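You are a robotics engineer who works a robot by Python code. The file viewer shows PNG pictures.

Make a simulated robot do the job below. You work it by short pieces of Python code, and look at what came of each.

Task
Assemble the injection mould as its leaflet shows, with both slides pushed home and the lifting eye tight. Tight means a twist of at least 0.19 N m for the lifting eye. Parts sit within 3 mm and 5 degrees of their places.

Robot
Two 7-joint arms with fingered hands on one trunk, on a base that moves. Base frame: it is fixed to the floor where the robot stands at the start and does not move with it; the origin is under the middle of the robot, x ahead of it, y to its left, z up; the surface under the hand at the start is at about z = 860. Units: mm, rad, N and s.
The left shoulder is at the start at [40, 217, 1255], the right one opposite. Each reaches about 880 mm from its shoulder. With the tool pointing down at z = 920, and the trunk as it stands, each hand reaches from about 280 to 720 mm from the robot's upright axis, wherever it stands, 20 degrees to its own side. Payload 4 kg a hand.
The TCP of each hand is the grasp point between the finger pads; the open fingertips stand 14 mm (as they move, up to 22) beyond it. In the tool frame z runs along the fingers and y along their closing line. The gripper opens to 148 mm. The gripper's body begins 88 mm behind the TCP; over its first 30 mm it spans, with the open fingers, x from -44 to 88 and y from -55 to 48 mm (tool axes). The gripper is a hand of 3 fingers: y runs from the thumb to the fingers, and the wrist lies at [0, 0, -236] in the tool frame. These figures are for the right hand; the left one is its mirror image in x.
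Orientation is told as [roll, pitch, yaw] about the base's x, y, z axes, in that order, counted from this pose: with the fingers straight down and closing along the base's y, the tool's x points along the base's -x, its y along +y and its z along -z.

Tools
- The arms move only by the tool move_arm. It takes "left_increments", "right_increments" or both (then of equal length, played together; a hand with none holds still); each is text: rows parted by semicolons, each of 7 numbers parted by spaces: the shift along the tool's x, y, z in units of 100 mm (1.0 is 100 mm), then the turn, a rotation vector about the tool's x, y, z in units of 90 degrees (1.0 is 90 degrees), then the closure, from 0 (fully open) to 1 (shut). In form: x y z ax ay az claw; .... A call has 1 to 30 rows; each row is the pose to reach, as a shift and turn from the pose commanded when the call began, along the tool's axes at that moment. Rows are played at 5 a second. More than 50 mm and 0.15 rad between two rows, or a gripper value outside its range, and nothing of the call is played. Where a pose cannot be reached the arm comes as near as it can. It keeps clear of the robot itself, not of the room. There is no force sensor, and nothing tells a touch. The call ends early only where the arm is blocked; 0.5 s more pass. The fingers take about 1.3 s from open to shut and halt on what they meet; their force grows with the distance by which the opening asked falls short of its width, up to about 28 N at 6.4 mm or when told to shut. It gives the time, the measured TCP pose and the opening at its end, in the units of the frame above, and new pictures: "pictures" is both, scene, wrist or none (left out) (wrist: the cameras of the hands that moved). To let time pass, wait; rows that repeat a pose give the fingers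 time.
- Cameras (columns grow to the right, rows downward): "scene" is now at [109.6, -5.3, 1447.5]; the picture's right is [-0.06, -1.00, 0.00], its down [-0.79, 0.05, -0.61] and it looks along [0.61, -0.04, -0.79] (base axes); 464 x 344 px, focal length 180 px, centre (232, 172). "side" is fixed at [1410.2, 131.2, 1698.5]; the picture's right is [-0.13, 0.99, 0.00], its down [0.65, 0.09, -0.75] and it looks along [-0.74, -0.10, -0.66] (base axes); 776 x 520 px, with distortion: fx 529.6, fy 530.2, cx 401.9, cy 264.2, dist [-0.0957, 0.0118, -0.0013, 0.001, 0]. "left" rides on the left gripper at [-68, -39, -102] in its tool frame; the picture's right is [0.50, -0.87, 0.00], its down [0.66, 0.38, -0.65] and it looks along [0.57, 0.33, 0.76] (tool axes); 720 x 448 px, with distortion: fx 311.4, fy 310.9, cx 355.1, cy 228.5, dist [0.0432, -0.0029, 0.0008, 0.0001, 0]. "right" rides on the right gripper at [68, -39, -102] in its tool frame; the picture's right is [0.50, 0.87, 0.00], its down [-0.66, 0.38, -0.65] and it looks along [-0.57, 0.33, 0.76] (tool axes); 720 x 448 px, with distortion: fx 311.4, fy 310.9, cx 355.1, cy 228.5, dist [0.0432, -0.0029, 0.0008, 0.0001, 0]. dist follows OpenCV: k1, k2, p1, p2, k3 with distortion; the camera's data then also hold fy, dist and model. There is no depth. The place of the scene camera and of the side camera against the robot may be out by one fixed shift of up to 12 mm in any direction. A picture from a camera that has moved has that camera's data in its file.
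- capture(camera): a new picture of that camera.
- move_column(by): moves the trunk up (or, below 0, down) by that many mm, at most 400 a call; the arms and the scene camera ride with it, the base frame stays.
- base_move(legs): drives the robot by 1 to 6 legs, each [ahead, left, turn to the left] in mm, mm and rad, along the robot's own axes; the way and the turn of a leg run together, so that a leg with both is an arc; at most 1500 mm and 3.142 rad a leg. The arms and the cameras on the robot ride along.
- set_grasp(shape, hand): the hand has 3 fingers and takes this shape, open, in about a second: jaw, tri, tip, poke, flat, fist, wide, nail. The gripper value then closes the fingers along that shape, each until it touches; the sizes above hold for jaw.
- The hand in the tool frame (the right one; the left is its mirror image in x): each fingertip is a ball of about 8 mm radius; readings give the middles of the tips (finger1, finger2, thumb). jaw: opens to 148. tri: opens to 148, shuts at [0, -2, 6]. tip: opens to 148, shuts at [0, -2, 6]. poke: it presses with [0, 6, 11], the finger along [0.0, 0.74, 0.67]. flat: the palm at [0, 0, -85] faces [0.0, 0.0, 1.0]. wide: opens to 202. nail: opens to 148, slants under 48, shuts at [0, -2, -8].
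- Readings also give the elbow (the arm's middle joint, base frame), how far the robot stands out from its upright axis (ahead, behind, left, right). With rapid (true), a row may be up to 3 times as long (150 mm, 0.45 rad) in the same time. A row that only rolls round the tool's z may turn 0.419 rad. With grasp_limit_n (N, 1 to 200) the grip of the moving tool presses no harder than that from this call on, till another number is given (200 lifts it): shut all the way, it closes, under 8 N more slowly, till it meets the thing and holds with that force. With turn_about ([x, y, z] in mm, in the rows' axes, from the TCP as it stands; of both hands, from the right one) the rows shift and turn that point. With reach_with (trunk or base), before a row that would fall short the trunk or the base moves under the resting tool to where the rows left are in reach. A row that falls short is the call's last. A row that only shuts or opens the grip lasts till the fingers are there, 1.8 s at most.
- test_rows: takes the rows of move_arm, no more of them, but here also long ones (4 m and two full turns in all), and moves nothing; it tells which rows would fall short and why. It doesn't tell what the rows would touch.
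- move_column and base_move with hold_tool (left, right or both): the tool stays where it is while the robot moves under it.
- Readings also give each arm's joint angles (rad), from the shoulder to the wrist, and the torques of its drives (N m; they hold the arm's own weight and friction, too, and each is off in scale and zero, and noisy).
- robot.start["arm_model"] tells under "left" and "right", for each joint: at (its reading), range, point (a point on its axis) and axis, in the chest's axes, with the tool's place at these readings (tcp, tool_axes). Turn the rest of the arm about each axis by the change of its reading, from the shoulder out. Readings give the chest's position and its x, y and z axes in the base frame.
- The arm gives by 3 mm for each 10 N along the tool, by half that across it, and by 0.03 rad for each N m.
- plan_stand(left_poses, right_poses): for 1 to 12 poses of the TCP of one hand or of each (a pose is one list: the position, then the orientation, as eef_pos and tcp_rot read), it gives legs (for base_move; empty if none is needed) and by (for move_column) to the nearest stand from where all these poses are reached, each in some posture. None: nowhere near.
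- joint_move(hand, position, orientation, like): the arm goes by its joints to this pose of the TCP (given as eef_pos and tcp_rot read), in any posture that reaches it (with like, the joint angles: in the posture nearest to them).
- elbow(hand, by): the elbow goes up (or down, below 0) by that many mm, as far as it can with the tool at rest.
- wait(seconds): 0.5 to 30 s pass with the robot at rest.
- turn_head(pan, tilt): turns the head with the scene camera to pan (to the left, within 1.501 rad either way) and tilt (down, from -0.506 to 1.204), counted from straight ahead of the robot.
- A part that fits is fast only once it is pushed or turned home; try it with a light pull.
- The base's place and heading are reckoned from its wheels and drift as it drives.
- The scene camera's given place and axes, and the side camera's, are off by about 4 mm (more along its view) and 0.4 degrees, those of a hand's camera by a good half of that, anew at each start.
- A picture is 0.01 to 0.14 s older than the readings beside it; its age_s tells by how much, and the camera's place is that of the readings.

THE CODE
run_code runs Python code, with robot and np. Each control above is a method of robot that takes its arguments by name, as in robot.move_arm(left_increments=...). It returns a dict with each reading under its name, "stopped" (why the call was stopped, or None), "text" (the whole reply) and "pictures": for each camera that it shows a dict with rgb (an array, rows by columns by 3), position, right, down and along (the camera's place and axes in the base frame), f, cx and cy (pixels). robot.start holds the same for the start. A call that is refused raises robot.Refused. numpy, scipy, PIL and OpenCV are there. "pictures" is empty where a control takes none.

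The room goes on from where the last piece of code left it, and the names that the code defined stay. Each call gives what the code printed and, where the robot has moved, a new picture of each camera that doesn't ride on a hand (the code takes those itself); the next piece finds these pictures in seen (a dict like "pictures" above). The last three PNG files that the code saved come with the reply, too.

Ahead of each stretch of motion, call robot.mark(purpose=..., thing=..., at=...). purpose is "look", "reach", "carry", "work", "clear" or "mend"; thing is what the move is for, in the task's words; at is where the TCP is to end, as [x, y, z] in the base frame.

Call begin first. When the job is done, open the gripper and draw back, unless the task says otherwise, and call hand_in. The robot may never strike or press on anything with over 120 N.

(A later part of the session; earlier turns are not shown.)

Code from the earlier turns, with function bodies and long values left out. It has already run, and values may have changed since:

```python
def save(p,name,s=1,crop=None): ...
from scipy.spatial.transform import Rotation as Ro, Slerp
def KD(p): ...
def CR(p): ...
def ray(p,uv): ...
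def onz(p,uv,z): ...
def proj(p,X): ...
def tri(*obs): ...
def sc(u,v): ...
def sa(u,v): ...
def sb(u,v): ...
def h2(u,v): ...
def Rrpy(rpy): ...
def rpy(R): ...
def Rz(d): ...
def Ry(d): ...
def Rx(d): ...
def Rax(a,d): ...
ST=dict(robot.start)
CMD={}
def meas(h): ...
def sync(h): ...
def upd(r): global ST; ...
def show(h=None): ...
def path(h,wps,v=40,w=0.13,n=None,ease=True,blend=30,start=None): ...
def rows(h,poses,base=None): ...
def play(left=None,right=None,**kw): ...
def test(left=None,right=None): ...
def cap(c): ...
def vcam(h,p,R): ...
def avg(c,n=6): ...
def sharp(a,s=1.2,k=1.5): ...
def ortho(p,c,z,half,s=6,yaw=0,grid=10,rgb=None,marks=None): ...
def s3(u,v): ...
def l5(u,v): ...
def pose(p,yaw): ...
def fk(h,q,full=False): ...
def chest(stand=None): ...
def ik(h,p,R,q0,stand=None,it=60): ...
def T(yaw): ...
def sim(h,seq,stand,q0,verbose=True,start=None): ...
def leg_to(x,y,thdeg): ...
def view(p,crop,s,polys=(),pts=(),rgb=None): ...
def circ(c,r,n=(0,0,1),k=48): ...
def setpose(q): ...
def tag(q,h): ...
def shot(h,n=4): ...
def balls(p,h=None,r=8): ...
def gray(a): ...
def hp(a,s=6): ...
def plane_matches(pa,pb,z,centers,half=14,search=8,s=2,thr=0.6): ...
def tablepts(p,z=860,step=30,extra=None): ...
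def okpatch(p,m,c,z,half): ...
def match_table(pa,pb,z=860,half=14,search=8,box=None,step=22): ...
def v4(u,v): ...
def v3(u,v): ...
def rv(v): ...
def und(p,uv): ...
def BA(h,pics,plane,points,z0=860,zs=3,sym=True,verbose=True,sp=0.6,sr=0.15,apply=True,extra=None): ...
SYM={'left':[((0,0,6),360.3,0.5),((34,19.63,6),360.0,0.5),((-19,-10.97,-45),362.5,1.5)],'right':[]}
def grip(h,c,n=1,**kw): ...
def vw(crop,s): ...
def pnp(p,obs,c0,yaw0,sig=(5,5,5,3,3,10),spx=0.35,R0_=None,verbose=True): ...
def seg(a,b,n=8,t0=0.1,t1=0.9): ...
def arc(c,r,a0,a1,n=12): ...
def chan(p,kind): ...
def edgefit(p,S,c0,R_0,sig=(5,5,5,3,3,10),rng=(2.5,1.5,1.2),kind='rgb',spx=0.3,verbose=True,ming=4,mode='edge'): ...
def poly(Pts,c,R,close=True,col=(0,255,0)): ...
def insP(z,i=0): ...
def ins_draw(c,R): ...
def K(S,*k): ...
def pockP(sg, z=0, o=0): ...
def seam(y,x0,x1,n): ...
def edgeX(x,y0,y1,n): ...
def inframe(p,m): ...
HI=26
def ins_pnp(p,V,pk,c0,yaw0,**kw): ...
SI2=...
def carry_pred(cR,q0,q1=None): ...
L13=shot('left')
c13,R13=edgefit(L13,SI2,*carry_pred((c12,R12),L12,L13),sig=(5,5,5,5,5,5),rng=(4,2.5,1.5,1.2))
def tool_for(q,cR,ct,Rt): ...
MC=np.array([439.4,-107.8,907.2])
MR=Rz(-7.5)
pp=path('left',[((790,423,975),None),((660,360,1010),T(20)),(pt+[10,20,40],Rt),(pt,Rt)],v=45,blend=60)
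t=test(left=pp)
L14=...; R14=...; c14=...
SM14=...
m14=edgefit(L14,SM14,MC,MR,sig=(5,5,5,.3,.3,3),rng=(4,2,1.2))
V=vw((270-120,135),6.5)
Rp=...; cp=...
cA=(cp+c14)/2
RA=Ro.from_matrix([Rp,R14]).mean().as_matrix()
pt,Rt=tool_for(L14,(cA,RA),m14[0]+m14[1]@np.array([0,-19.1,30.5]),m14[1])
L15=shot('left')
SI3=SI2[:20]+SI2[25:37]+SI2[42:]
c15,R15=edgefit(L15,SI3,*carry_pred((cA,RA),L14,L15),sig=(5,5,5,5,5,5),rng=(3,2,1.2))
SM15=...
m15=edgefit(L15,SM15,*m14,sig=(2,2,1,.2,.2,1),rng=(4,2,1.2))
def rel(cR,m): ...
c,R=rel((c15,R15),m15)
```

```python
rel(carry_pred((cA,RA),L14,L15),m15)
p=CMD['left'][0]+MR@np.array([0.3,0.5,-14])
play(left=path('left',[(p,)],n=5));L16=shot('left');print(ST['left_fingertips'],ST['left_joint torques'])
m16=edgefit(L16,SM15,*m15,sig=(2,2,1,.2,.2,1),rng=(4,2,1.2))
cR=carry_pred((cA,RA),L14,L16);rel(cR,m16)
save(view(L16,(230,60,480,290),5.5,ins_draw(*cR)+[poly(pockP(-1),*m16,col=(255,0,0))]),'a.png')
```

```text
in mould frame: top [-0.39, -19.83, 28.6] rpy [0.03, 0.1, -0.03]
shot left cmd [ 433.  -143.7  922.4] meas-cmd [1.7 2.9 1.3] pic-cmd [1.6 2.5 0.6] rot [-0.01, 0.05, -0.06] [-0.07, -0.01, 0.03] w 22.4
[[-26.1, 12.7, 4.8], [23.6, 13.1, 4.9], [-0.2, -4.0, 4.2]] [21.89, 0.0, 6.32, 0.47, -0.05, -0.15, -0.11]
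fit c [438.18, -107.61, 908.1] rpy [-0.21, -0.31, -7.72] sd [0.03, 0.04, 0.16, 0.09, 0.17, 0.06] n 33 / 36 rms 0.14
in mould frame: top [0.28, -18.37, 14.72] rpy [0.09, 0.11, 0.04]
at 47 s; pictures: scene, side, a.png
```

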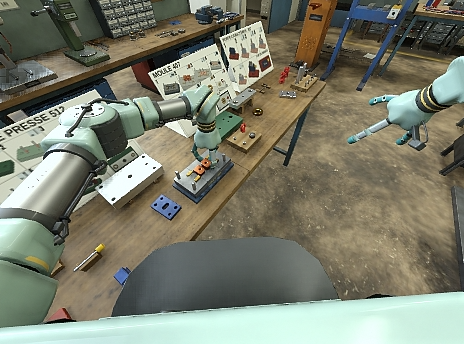

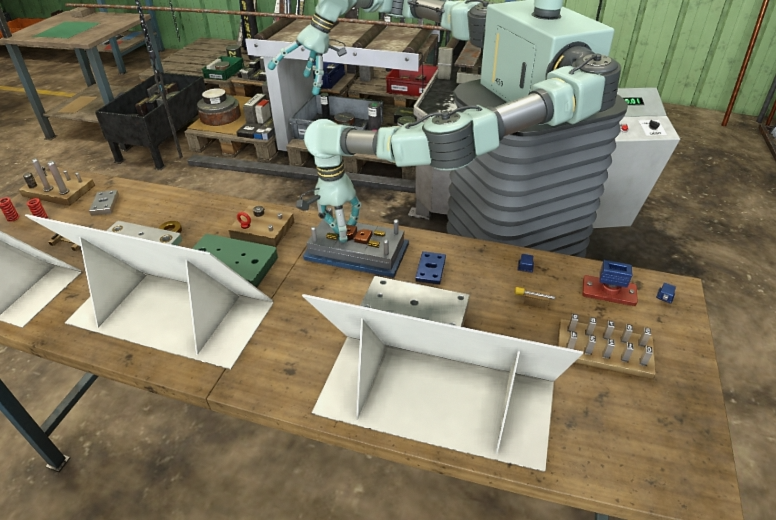

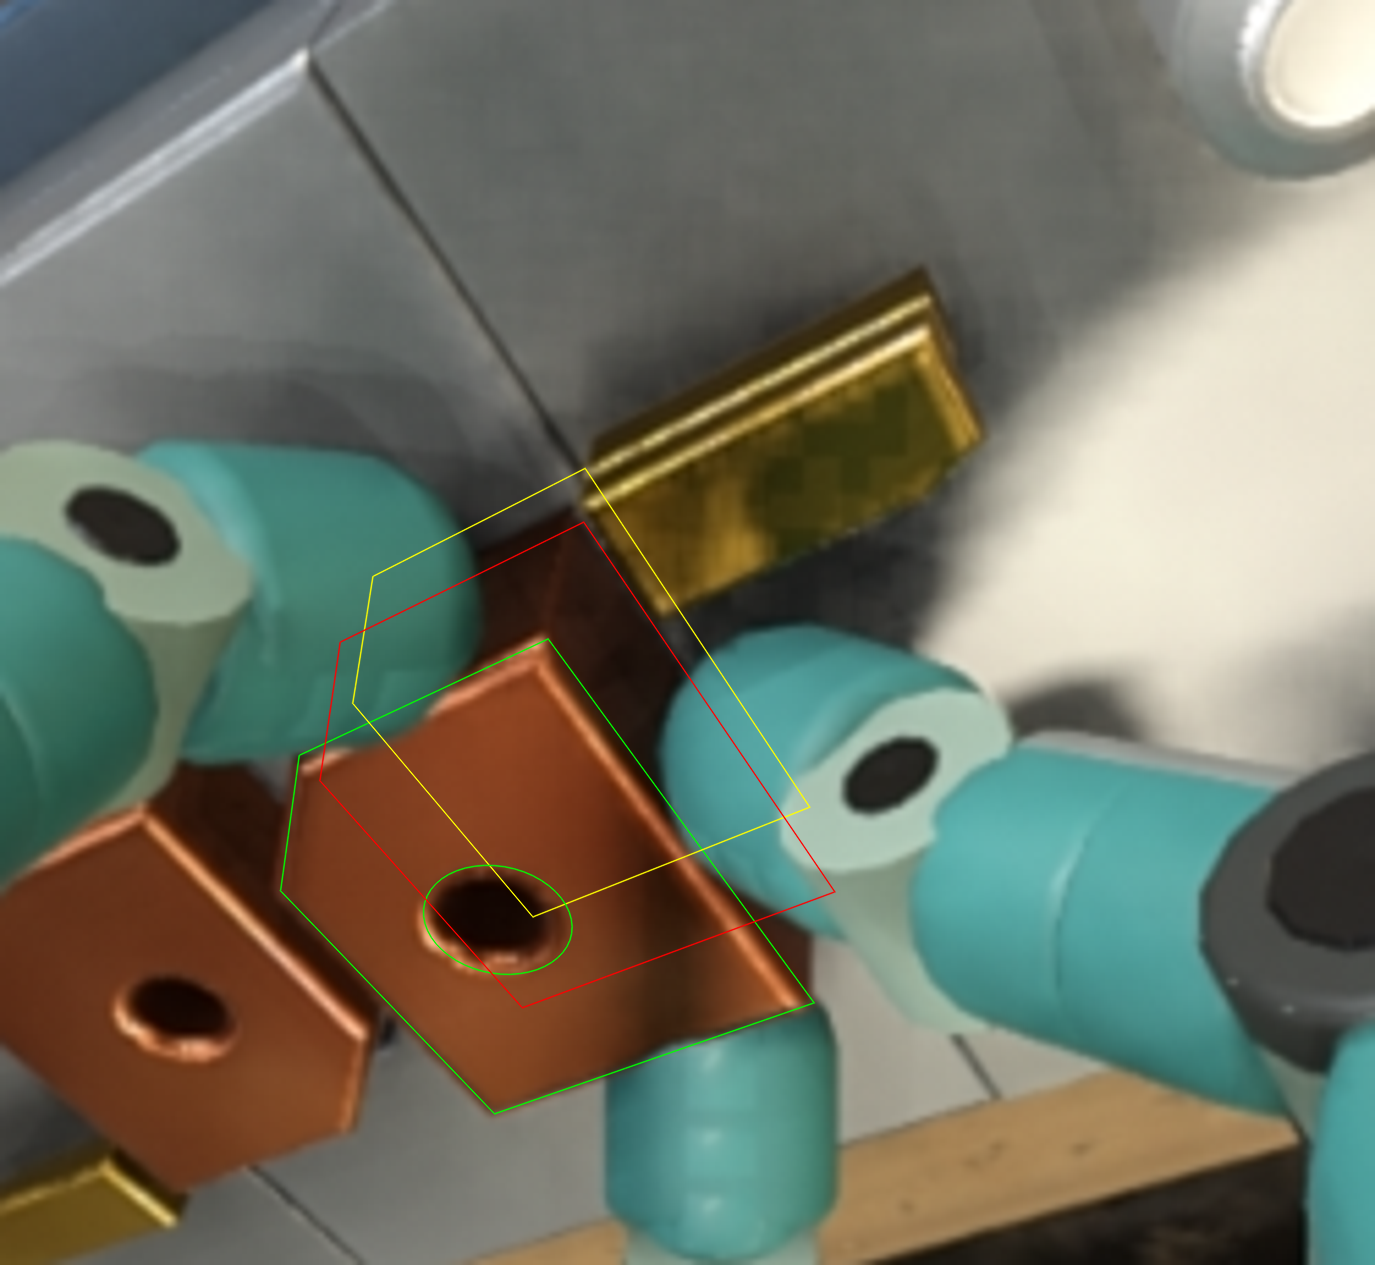

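```python
robot.mark(purpose='clear',thing='the second insert',at=[433,-141,975])
p,R=CMD['left']
play(left=[(p+[0,0,1.5],R,0.72),(p+[0,0,3],R,0.62),(p+[0,0,4],R,0.61)]+path('left',[(p+[0,0,20],R,0.61),((436,-138,975),T(-7),0.6)],v=22,start=(p+[0,0,4],R,0.61)))
L17=shot('left')
m17=edgefit(L17,SM14,*m16,sig=(3,3,2,.3,.3,2),rng=(4,2,1.2))
save(ortho(inframe(L17,m17),(0,0),12,(45,70),11,0,grid=5),'a.png')
```

```text
shot left cmd [ 436. -138.  975.] meas-cmd [0.4 2.1 1.3] pic-cmd [0.7 2.2 1.3] rot [-0.11, 0.01, 0.01] [-0.13, -0.04, -0.04] w 59.0
fit c [439.41, -106.68, 907.24] rpy [-0.22, -0.31, -7.54] sd [0.07, 0.04, 0.14, 0.09, 0.13, 0.06] n 39 / 45 rms 0.40
at 49 s; pictures: scene, side, a.png
```

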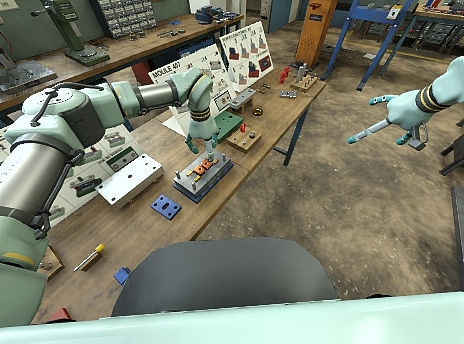

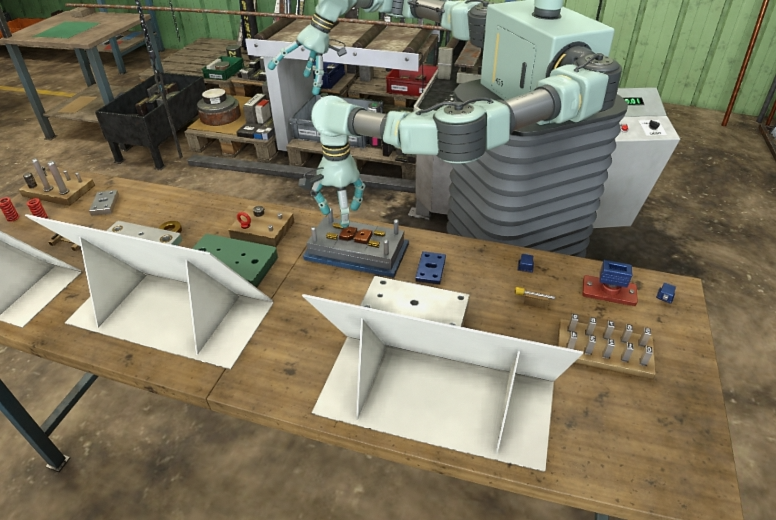

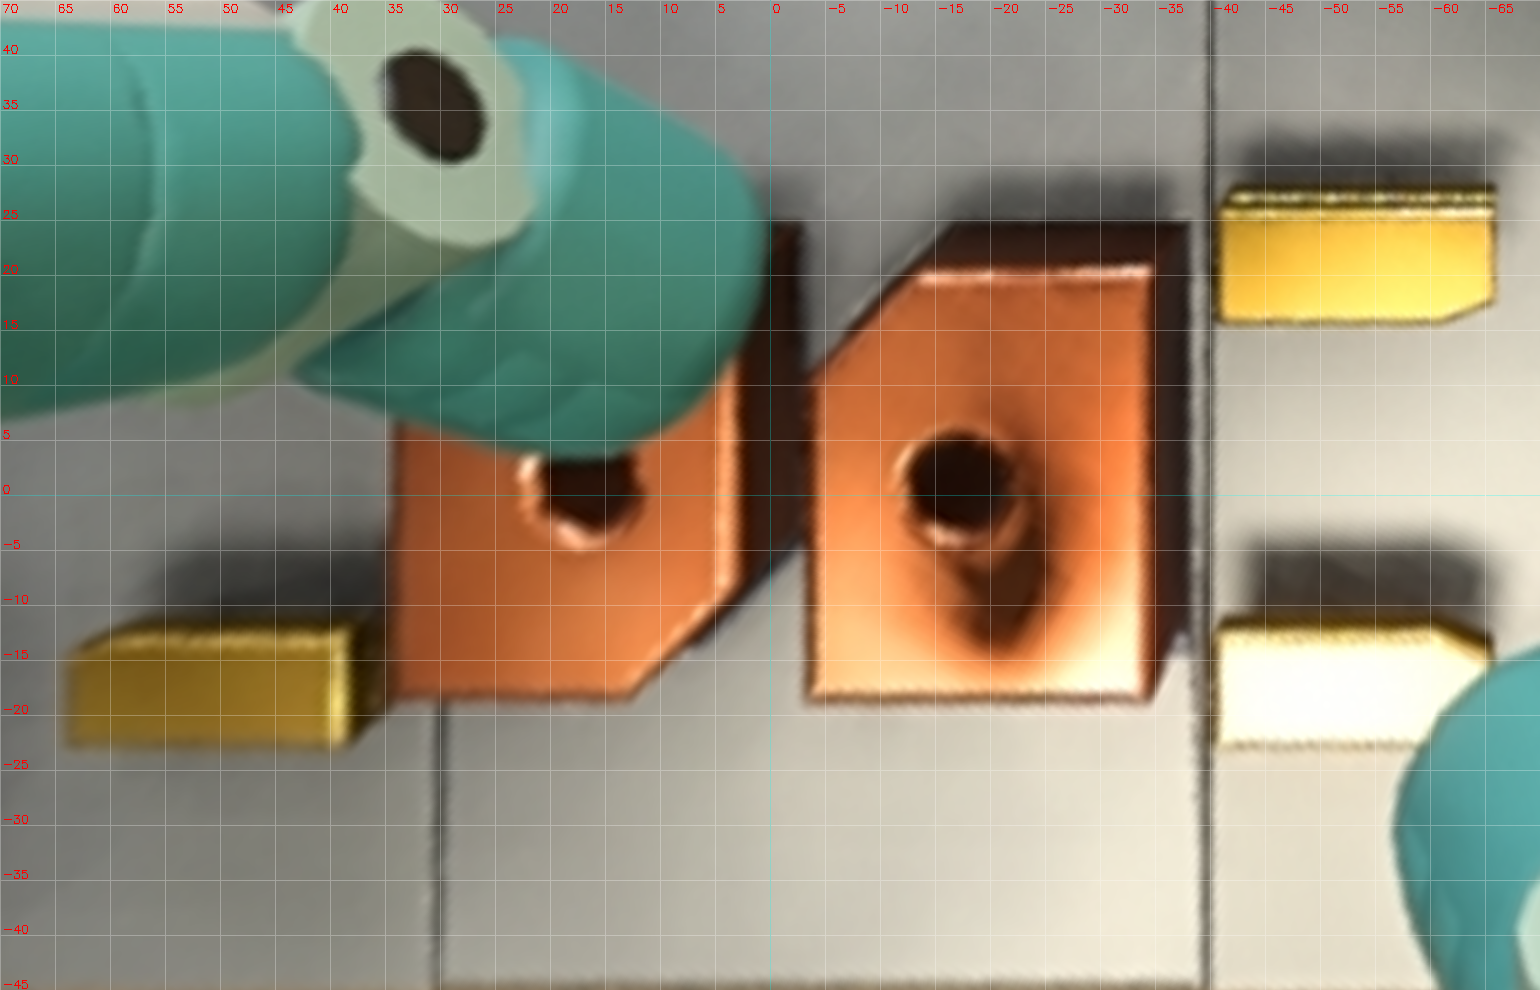

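```python
pp=path('left',[((470,-70,1030),T(0),0.58),((566,186,1040),T(35))],v=45,blend=80)
robot.mark(purpose='clear',thing='the second insert',at=[566,186,1040])
play(left=pp);L18=shot('left')
lg=leg_to(30,0,-8);print(lg)
robot.mark(purpose='reach',thing='the core pins',at=[478,-535,1101])
# carry the bookkeeping of the commanded poses through the drive
b0=ST['robot x, y, heading'];old={h:CMD[h] for h in CMD}
r=upd(robot.base_move(legs=[lg]));b1=ST['robot x, y, heading']
for h in CMD:
    D=Rz(np.degrees(b1[2]-b0[2]));CMD[h]=(np.array([b1[0],b1[1],0])+D@(old[h][0]-[b0[0],b0[1],0]),D@old[h][1])
show();print(r['stopped'])
L19=shot('left');R1=shot('right');S2=avg('scene',8);D2=avg('side',8)
save(L19,'a.png',2);save(R1,'b.png',2);save(S2,'c.png',7,(230,130,430,250))
```

```text
shot left cmd [ 566.  186. 1040.] meas-cmd [1.7 4.6 1.3] pic-cmd [1.6 5.3 1.9] rot [0.18, -0.16, -0.11] [0.21, -0.12, -0.12] w 61.9
[135.35774692656554, -302.5352415399544, 0.8633736598404536]
left pos [ 441.9  286.1 1040.4] rpy [-0.11, -0.11, 84.4] w 61.9 cmd-meas [ 3.3 -3.2 -0.4] q [1.66, 1.25, -1.6, 2.22, -2.15, 1.95, 0.37] elb [287.7, 521.5, 1269.3]
right pos [ 474.3 -536.6 1104.8] rpy [16.21, -25.78, -47.67] w 147.9 cmd-meas [ 2.5  0.2 -0.8] q [1.44, 1.36, -1.24, 1.9, -2.32, 1.61, 2.26] elb [93.3, -584.3, 1251.1]
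t 54.8 stopped None base [29.2, -3.8, -0.136] chest [32.2, -2.8, 1255.3]
None
shot left cmd [ 445.2  282.9 1040. ] meas-cmd [-3.3  3.2  0.4] pic-cmd [-4.1  4.1  2.3] rot [0.1, -0.12, -0.28] [0.0, -0.11, -0.37] w 61.9
shot right cmd [ 476.8 -536.4 1104. ] meas-cmd [-2.5 -0.2  0.8] pic-cmd [-2.8 -1.9 -1.1] rot [-0.11, 0.04, -0.16] [-0.03, 0.07, -0.29] w 147.9
at 55 s; pictures: scene, side, a.png, b.png, c.png
```

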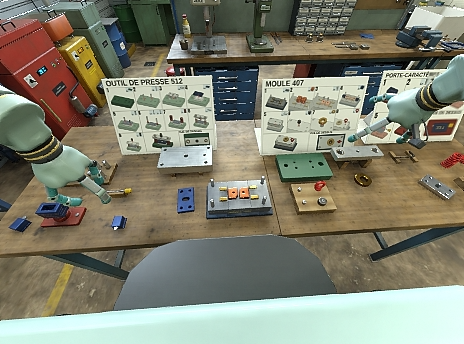

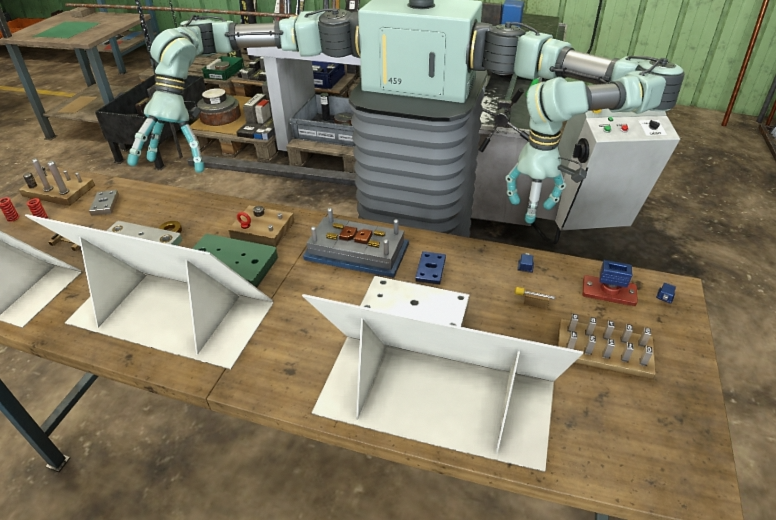

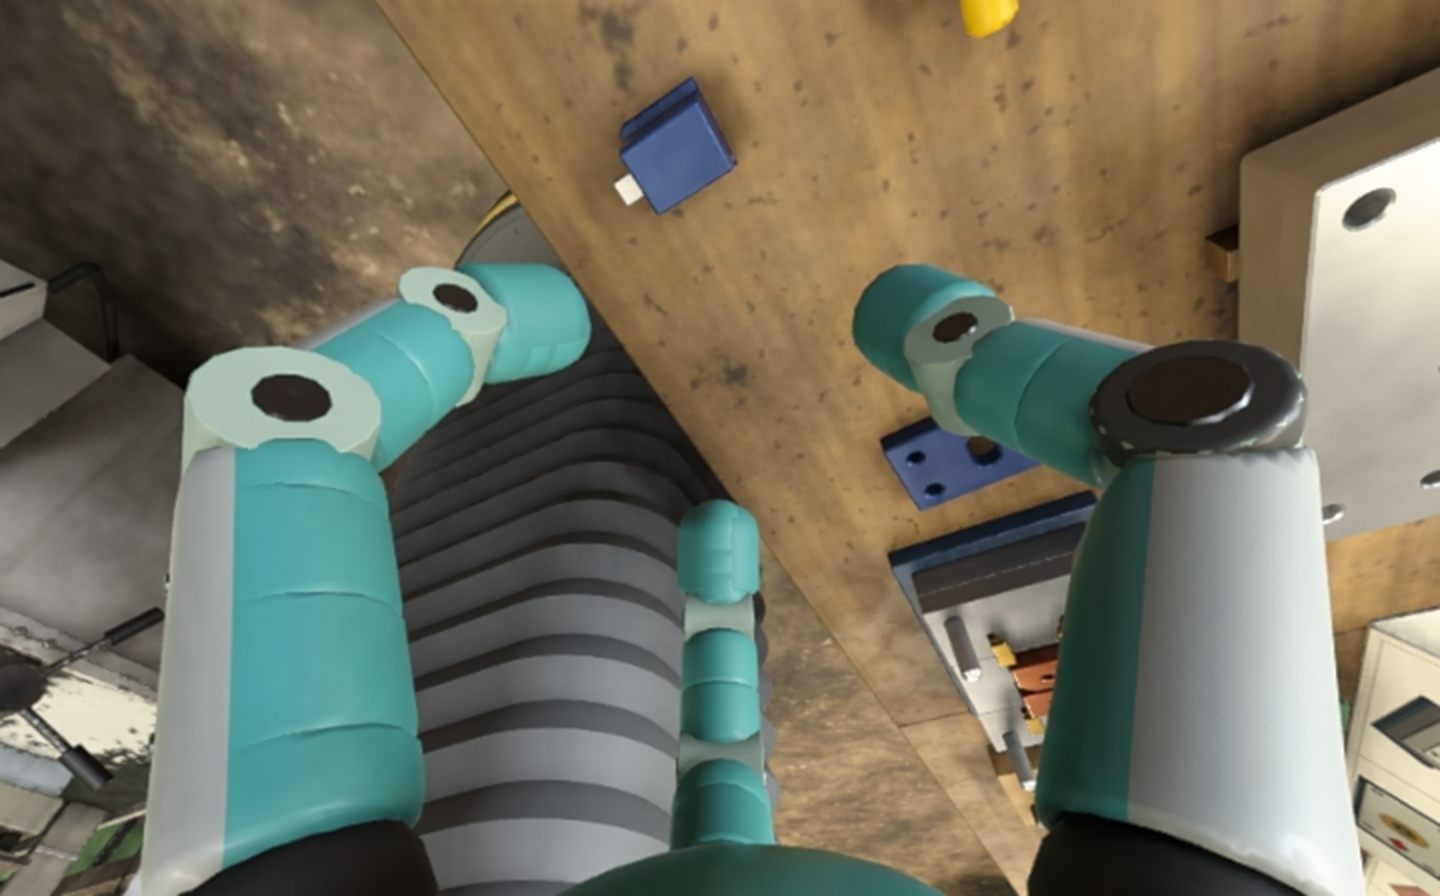

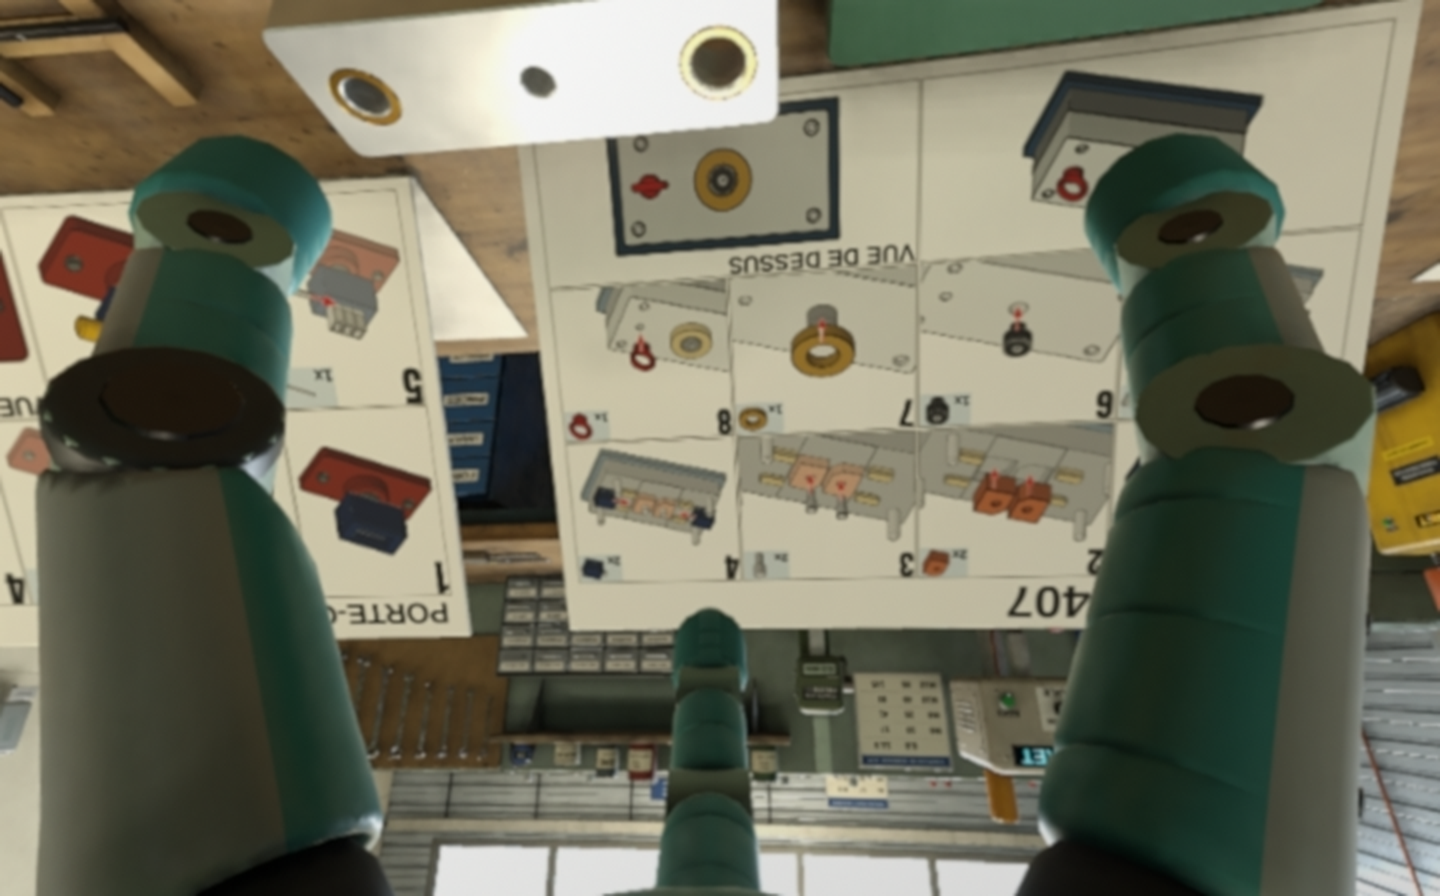

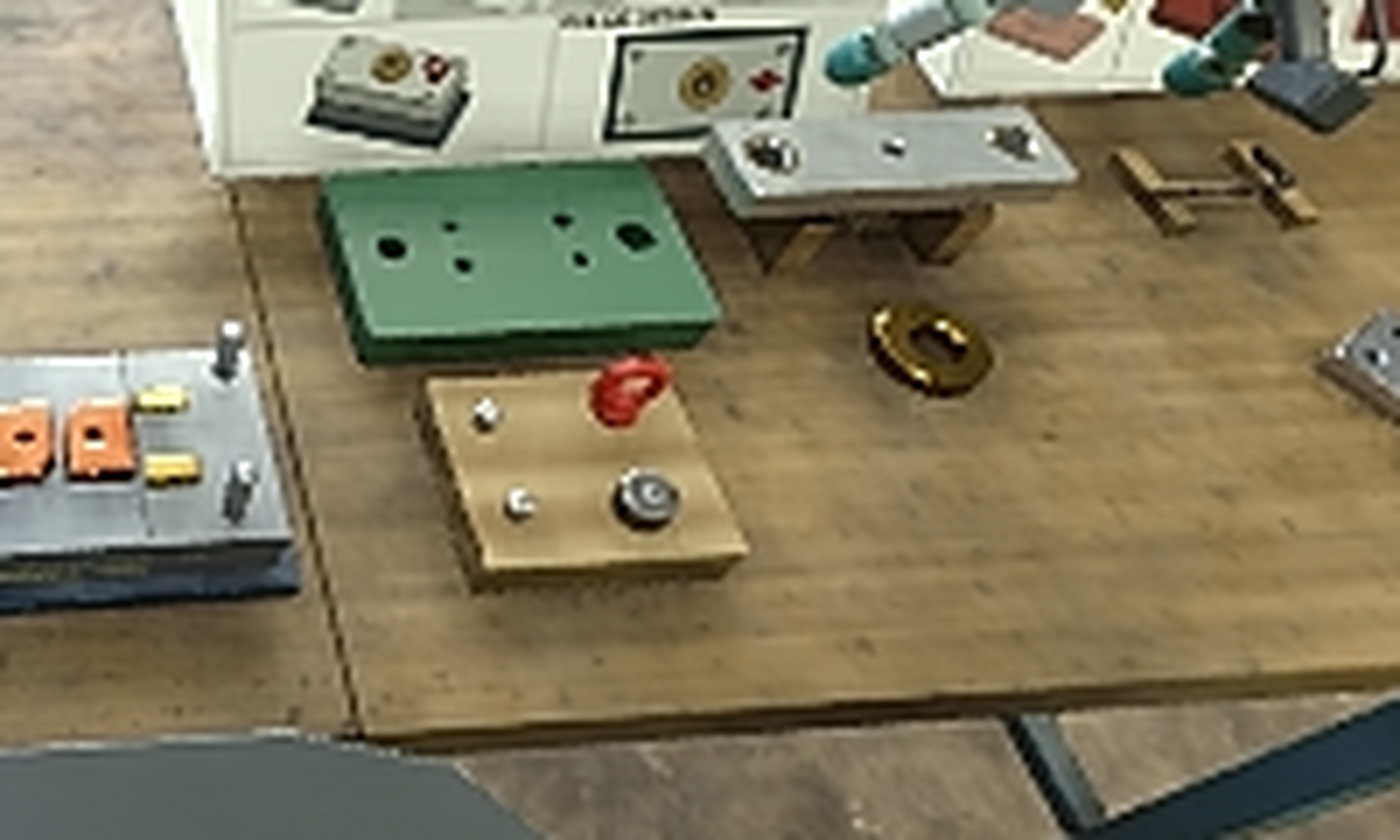

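```python
def rebias(h,dp,dr):
    CMD[h]=(CMD[h][0]+np.array(dp),rv(np.radians(dr))@CMD[h][1])
rebias('left',(-3.5,3.5,1.3),(0.08,-0.12,-0.25));rebias('right',(-2.6,-1,0),(-0.07,0.05,-0.2))
L19['cmd']=CMD['left'];setpose(L19);R1['cmd']=CMD['right'];setpose(R1)
def s7(u,v): return (230+(u+.5)/7-.5,130+(v+.5)/7-.5)
print('pin1',tri((S2,s7(485,408)),(D2,sa(1082,347))),'pin2',tri((S2,s7(518,498)),(D2,sa(1120,298))))
print('NL pillar by left cam',onz(L19,h2(973,678),945.5))
pp=path('right',[((420,-333,975),T(-8),0.62)],v=40)
t=test(right=pp)
if 'every row' in t['text']:
    robot.mark(purpose='reach',thing='the first core pin',at=[420,-333,908])
    play(right=pp);R2=shot('right',8);show('right');save(R2,'a.png',2)
```

```text
pin1 (array([ 427.1, -328.9,  908.8]), [2.3, 2.3]) pin2 (array([ 375. , -321.5,  909.6]), [1.7, 1.7])
NL pillar by left cam [411.3 -15.5 945.5]
every row is in reach
right fingertips at the last pose, as now bent (base frame): [[356.0, -284.0, 969.0], [497.0, -304.0, 969.0], [410.0, -416.0, 969.0]]
shot right cmd [ 420. -333.  975.] meas-cmd [2.9 0.  2. ] pic-cmd [ 1.1 -1.7  1. ] rot [-0.09, 0.19, -0.14] [-0.11, 0.17, -0.22] w 55.7
right pos [ 422.9 -333.   977. ] rpy [-0.11, 0.17, -8.14] w 55.7 cmd-meas [-2.9  0.  -2. ] q [1.4, 0.96, -1.48, 2.03, -2.3, 1.91, 2.02] elb [225.6, -536.2, 1220.1]
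t 57.7 stopped None base [29.2, -3.9, -0.136] chest [33.8, -4.4, 1255.3]
at 58 s; pictures: scene, side, a.png
```

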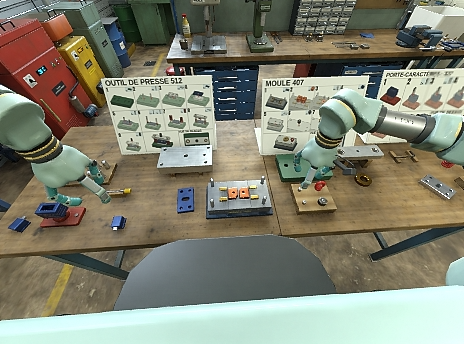

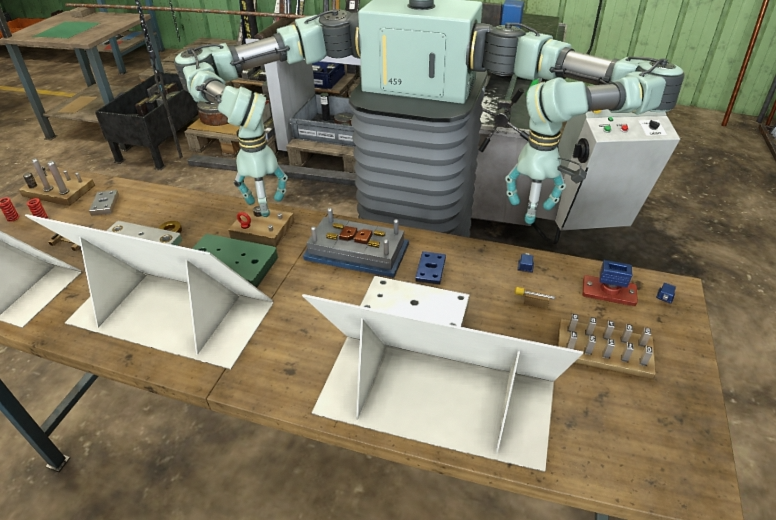

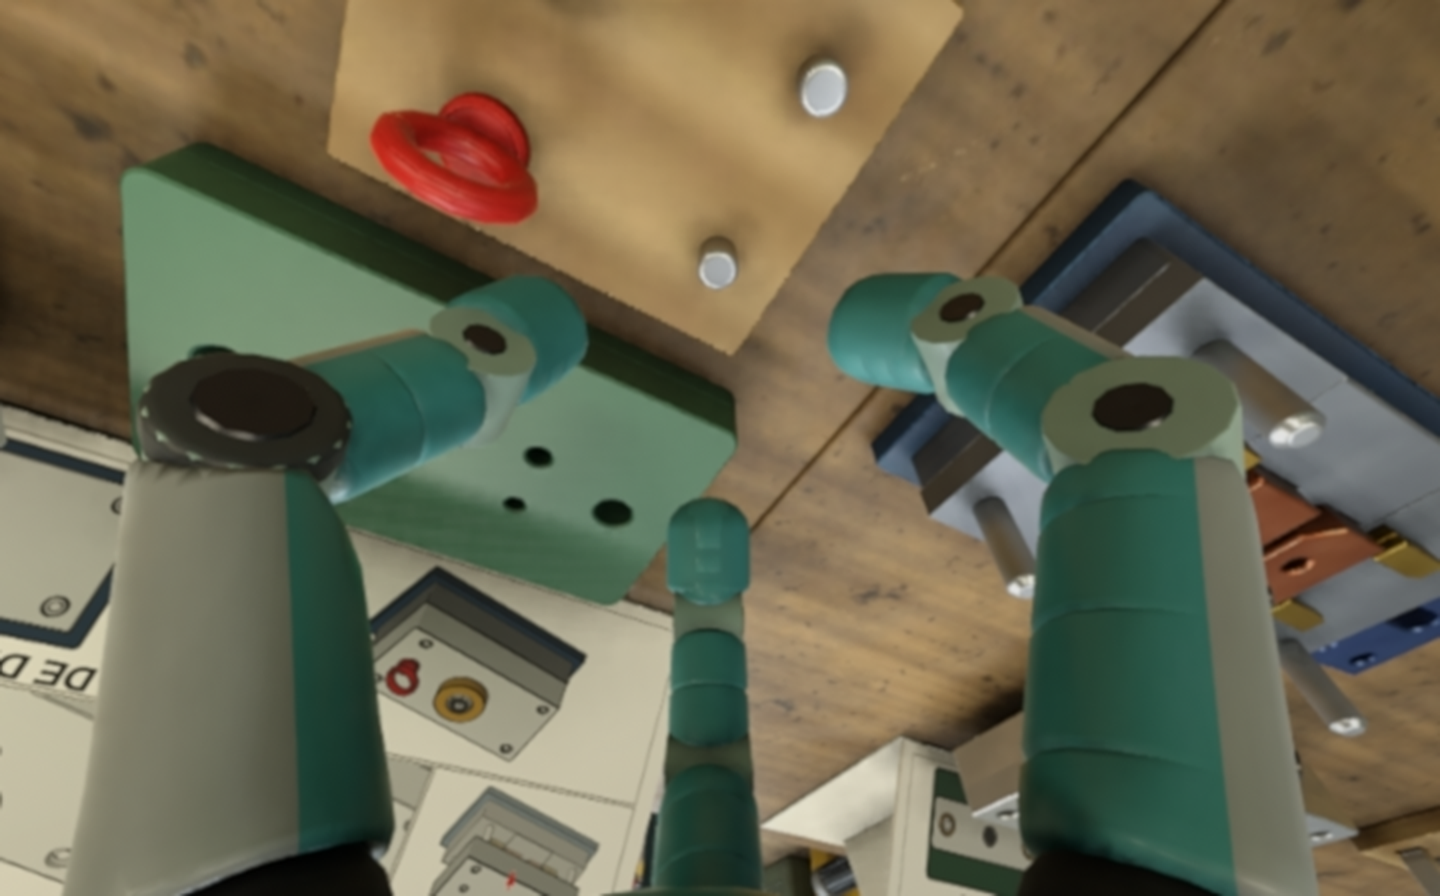

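```python
for z in(900,905,910): print(z,onz(R2,h2(717,270),z),onz(R2,h2(823,90),z))
p1=onz(R2,h2(717,270),905)
play(right=path('right',[((p1[0],p1[1],935),T(-8),0.72)],v=20));R3=shot('right',8);print(ST['right_fingertips'])
M23=match_table(R2,R3,box=(250,700,-600,-180),step=16,half=12,search=6);print(len(M23))
save(R3,'a.png',2)
save(np.hstack([view(R2,(325,100,395,180),10,rgb=sharp(R2['rgb'])),view(R3,(320,130,390,210),10,rgb=sharp(R3['rgb']))]),'b.png')
```

```text
900 [ 420.  -330.7  900. ] [ 367.7 -324.1  900. ]
905 [ 418.  -331.6  905. ] [ 367.1 -325.2  905. ]
910 [ 415.9 -332.5  910. ] [ 366.5 -326.2  910. ]
shot right cmd [ 418.  -331.6  935. ] meas-cmd [ 3.  -1.6 -2.4] pic-cmd [ 1.5 -3.2 -0.5] rot [-0.09, 0.19, -0.14] [-0.06, 0.24, -0.27] w 40.7
[[24.4, 13.8, 6.7], [-24.0, 14.3, 6.1], [0.2, -28.2, 6.5]]
47
at 59 s; pictures: scene, side, a.png, b.png
```

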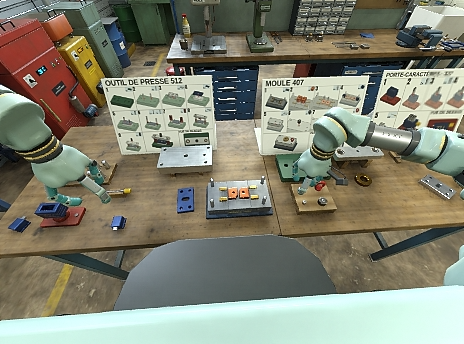

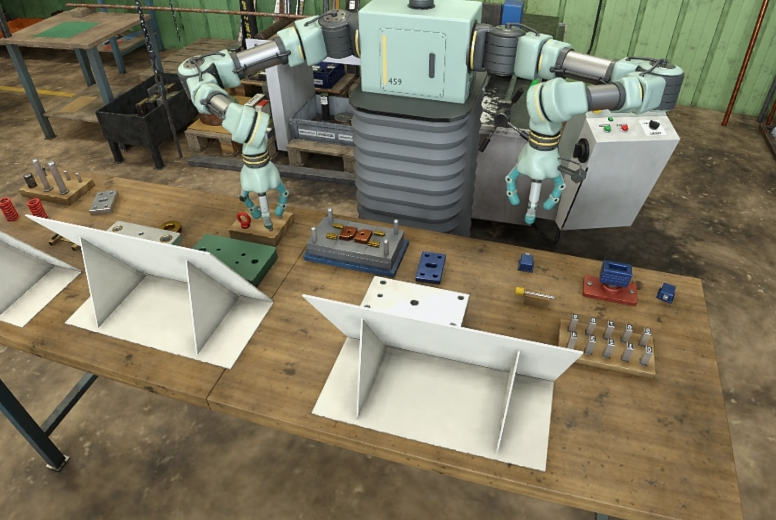

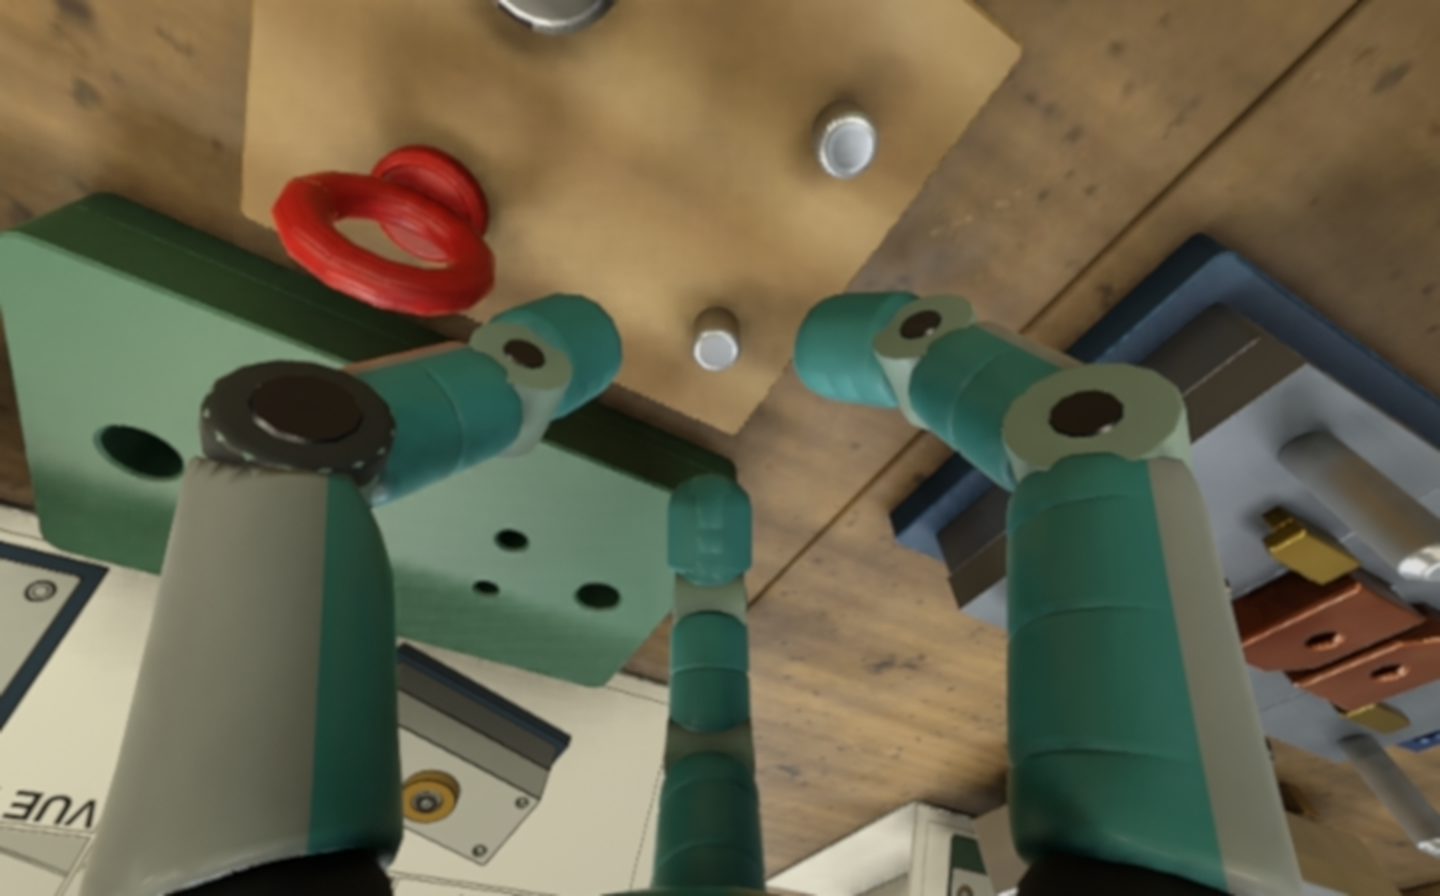

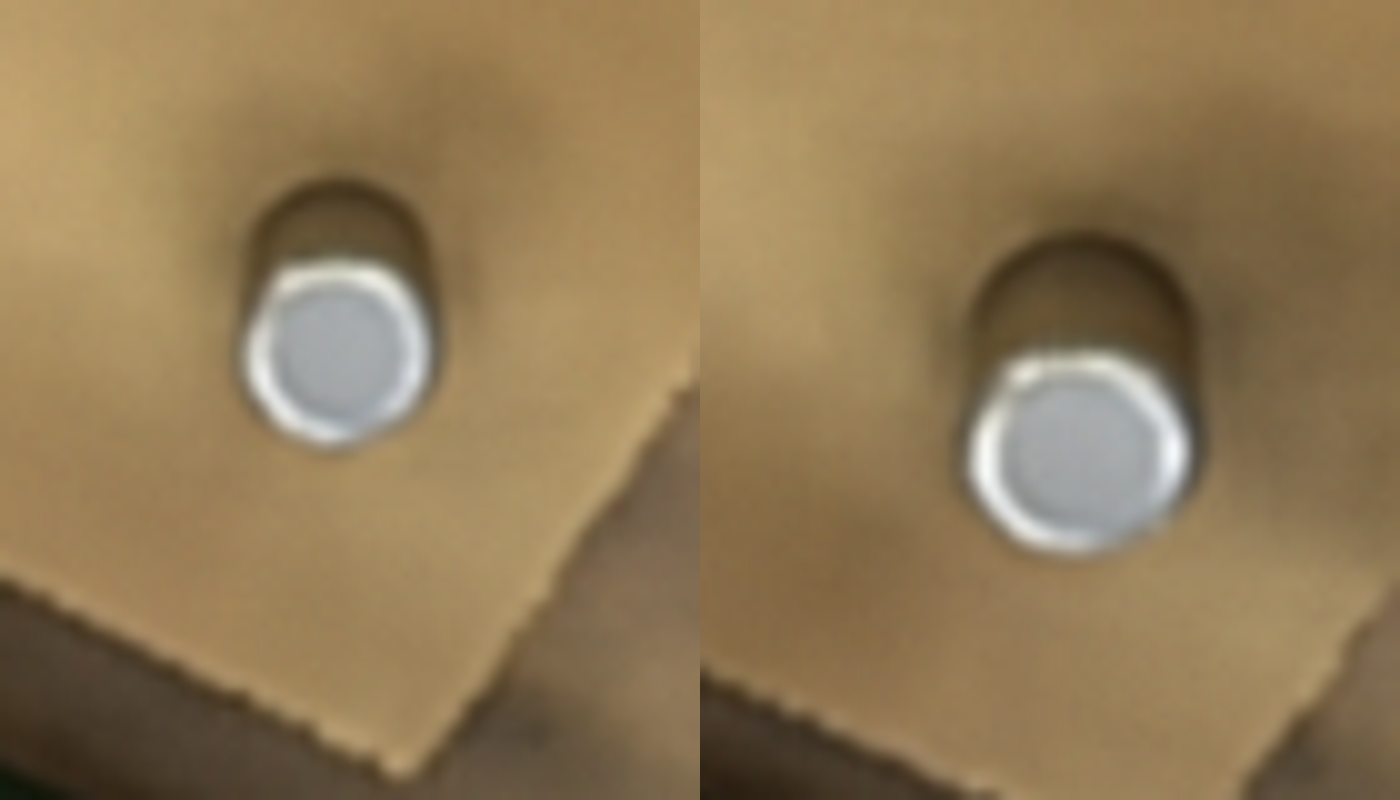

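```python
def notin(M,p,boxes):
    out=[]
    for m in M:
        X=onz(p,m[0],860)
        if not any(b[0]<X[0]<b[1] and b[2]<X[1]<b[3] for b in boxes): out.append(m)
    return out
M23f=notin(M23,R2,[(310,490,-480,-275),(690,900,-300,300)]);print(len(M23f))
Va=vw((325,100),10);Vb=vw((320-70,130),10)
ptsR={'pin1':[(0,Va(337,355)),(1,Vb(1080,457))],'pin2':[(0,h2(823.5,89)),(1,h2(847.5,146))],
'rackFL':[(0,Va(405,782)),(1,h2(734,434))],'rackNL':[(0,h2(963,15)),(1,h2(1022,49))],'rackFR':[(0,h2(328,151)),(1,h2(242,213))],
'NR':[(0,h2(1204,278)),(1,h2(1307,364))],'FR':[(0,h2(928,514)),(1,h2(960,608))],'holeL':[(0,h2(1298,566)),(1,h2(1388,672))]}
SYM['right']=[((0,0,6),354.3,0.5),((-24,13.86,6),354.7,0.5),((19,-10.97,-45),347.5,2)]
def ex(x,t,Rm,C,Pn): return [(Pn['NR'][2]-x[6]-47.7)/1.5,(Pn['FR'][2]-Pn['NR'][2])/0.7,(np.linalg.norm(Pn['NR']-Pn['FR'])-110)/0.6,(Pn['holeL'][2]-Pn['NR'][2]-12)/1,(Pn['pin1'][2]-Pn['pin2'][2])/0.4,(Pn['rackFL'][2]-Pn['rackNL'][2])/0.5,(Pn['rackFL'][2]-Pn['rackFR'][2])/0.5]
Pn,x=BA('right',[setpose(R2),setpose(R3)],[(0,1,M23f)],ptsR,z0=859.5,zs=2,extra=ex,sp=0.9)
save(view(R3,(240,110,480,310),6,balls(R3)),'a.png')
```

```text
40
cost 87.3 n 171 mount [0.5 1.1 0.7] [1.8 1.1 1.6] [0.21, -0.17, 0.33] [0.27, 0.26, 0.32] table z 860.1 +- 1.6 bias [ 1.8 -1.4  0.1] [-0.1, 0.17, -0.17]
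 pic 0 [0.  0.6 1.1] [-0.03, -0.0, -0.0]
 pic 1 [ 0.3 -0.9 -1.2] [0.05, 0.05, -0.04]
  pin1 [ 419.6 -330.4  902.5] [2.3 1.1 2.4]
  pin2 [ 367.5 -323.7  902.6] [2.1 1.2 2.4]
  rackFL [ 453.1 -311.1  887.4] [2.5 1.2 2.2]
  rackNL [ 342.9 -296.3  887.3] [2.1 1.4 2.2]
  rackFR [ 434.8 -441.4  887.5] [2.4 1.5 2.2]
  NR [ 369.9 -203.3  907.9] [2.2 1.6 1.7]
  FR [ 478.9 -218.   908. ] [2.3 1.3 1.7]
  holeL [441.9 -86.1 919.7] [2.7 2.9 1.8]
at 59 s; pictures: a.png
```

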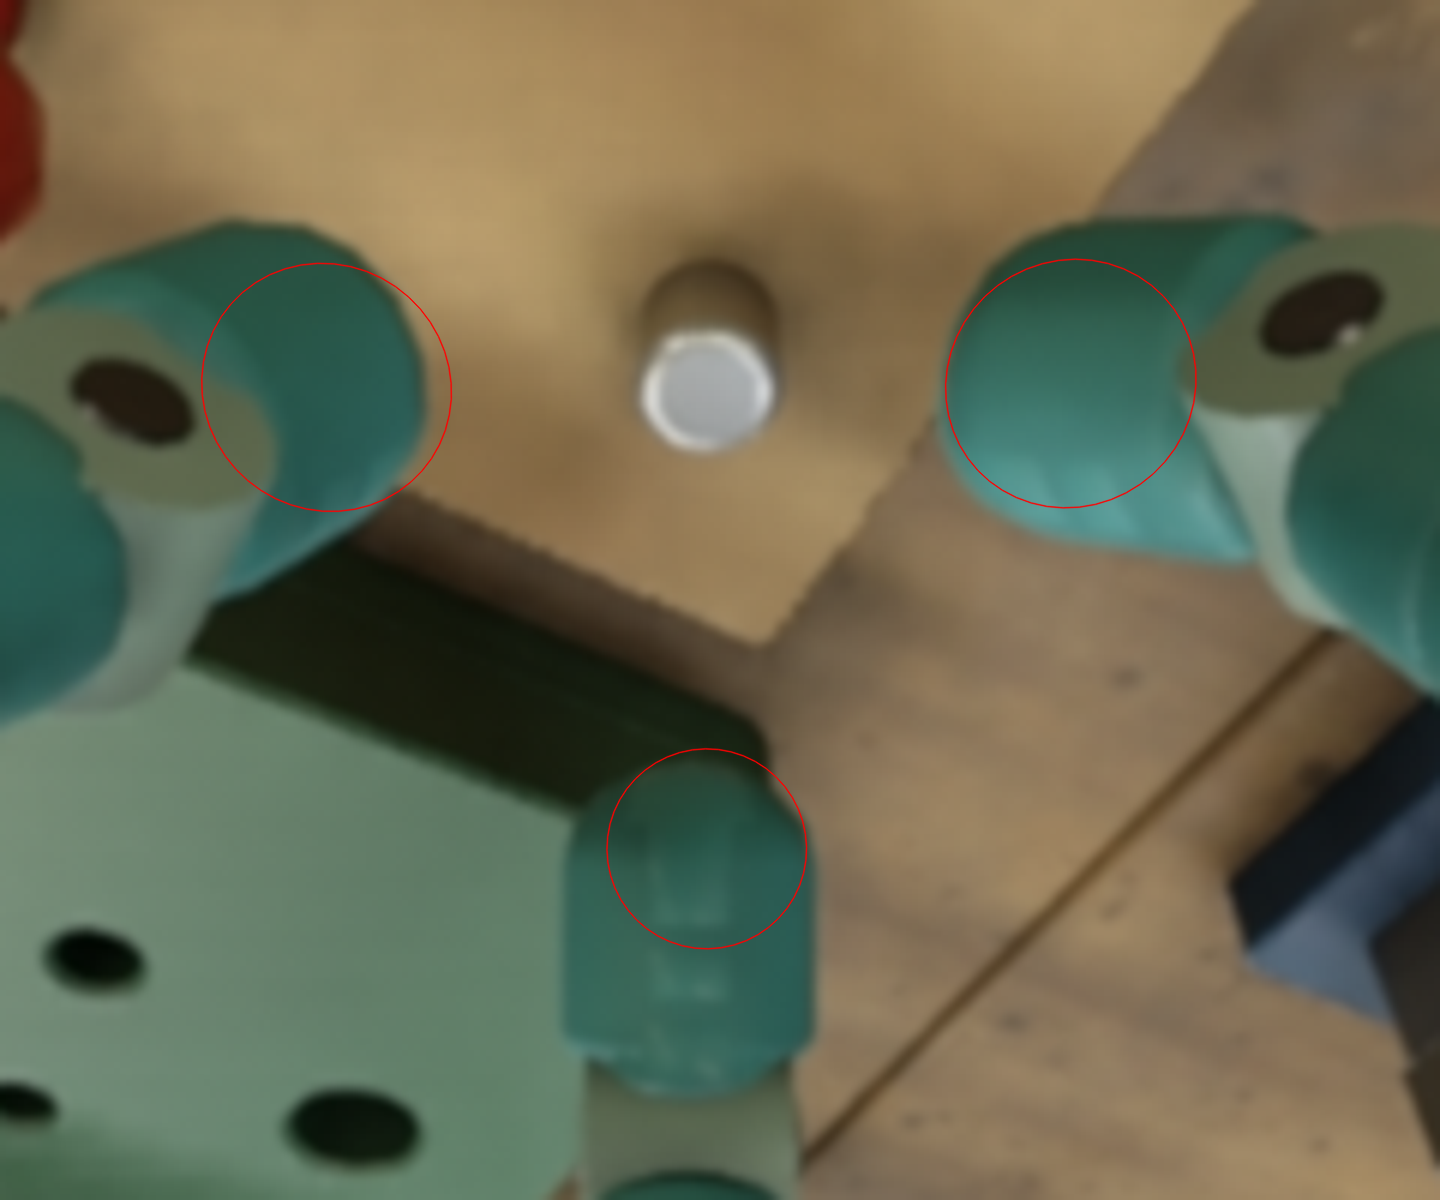

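```python
play(right=path('right',[((419.4,-329.9,904),T(-8),0.80)],n=4));R4=shot('right',6)
save(view(R4,(270,130,440,290),7,balls(R4)+[(circ((419.6,-330.4,902.5),6),(0,255,0)),(circ((419.6,-330.4,887.4),6),(0,255,0))]),'a.png')
```

```text
shot right cmd [ 419.4 -329.9  904. ] meas-cmd [ 1.5 -0.7  0.5] pic-cmd [ 1.2 -3.   0.1] rot [-0.22, 0.09, -0.14] [-0.23, 0.12, -0.31] w 28.9
at 61 s; pictures: scene, side, a.png
```

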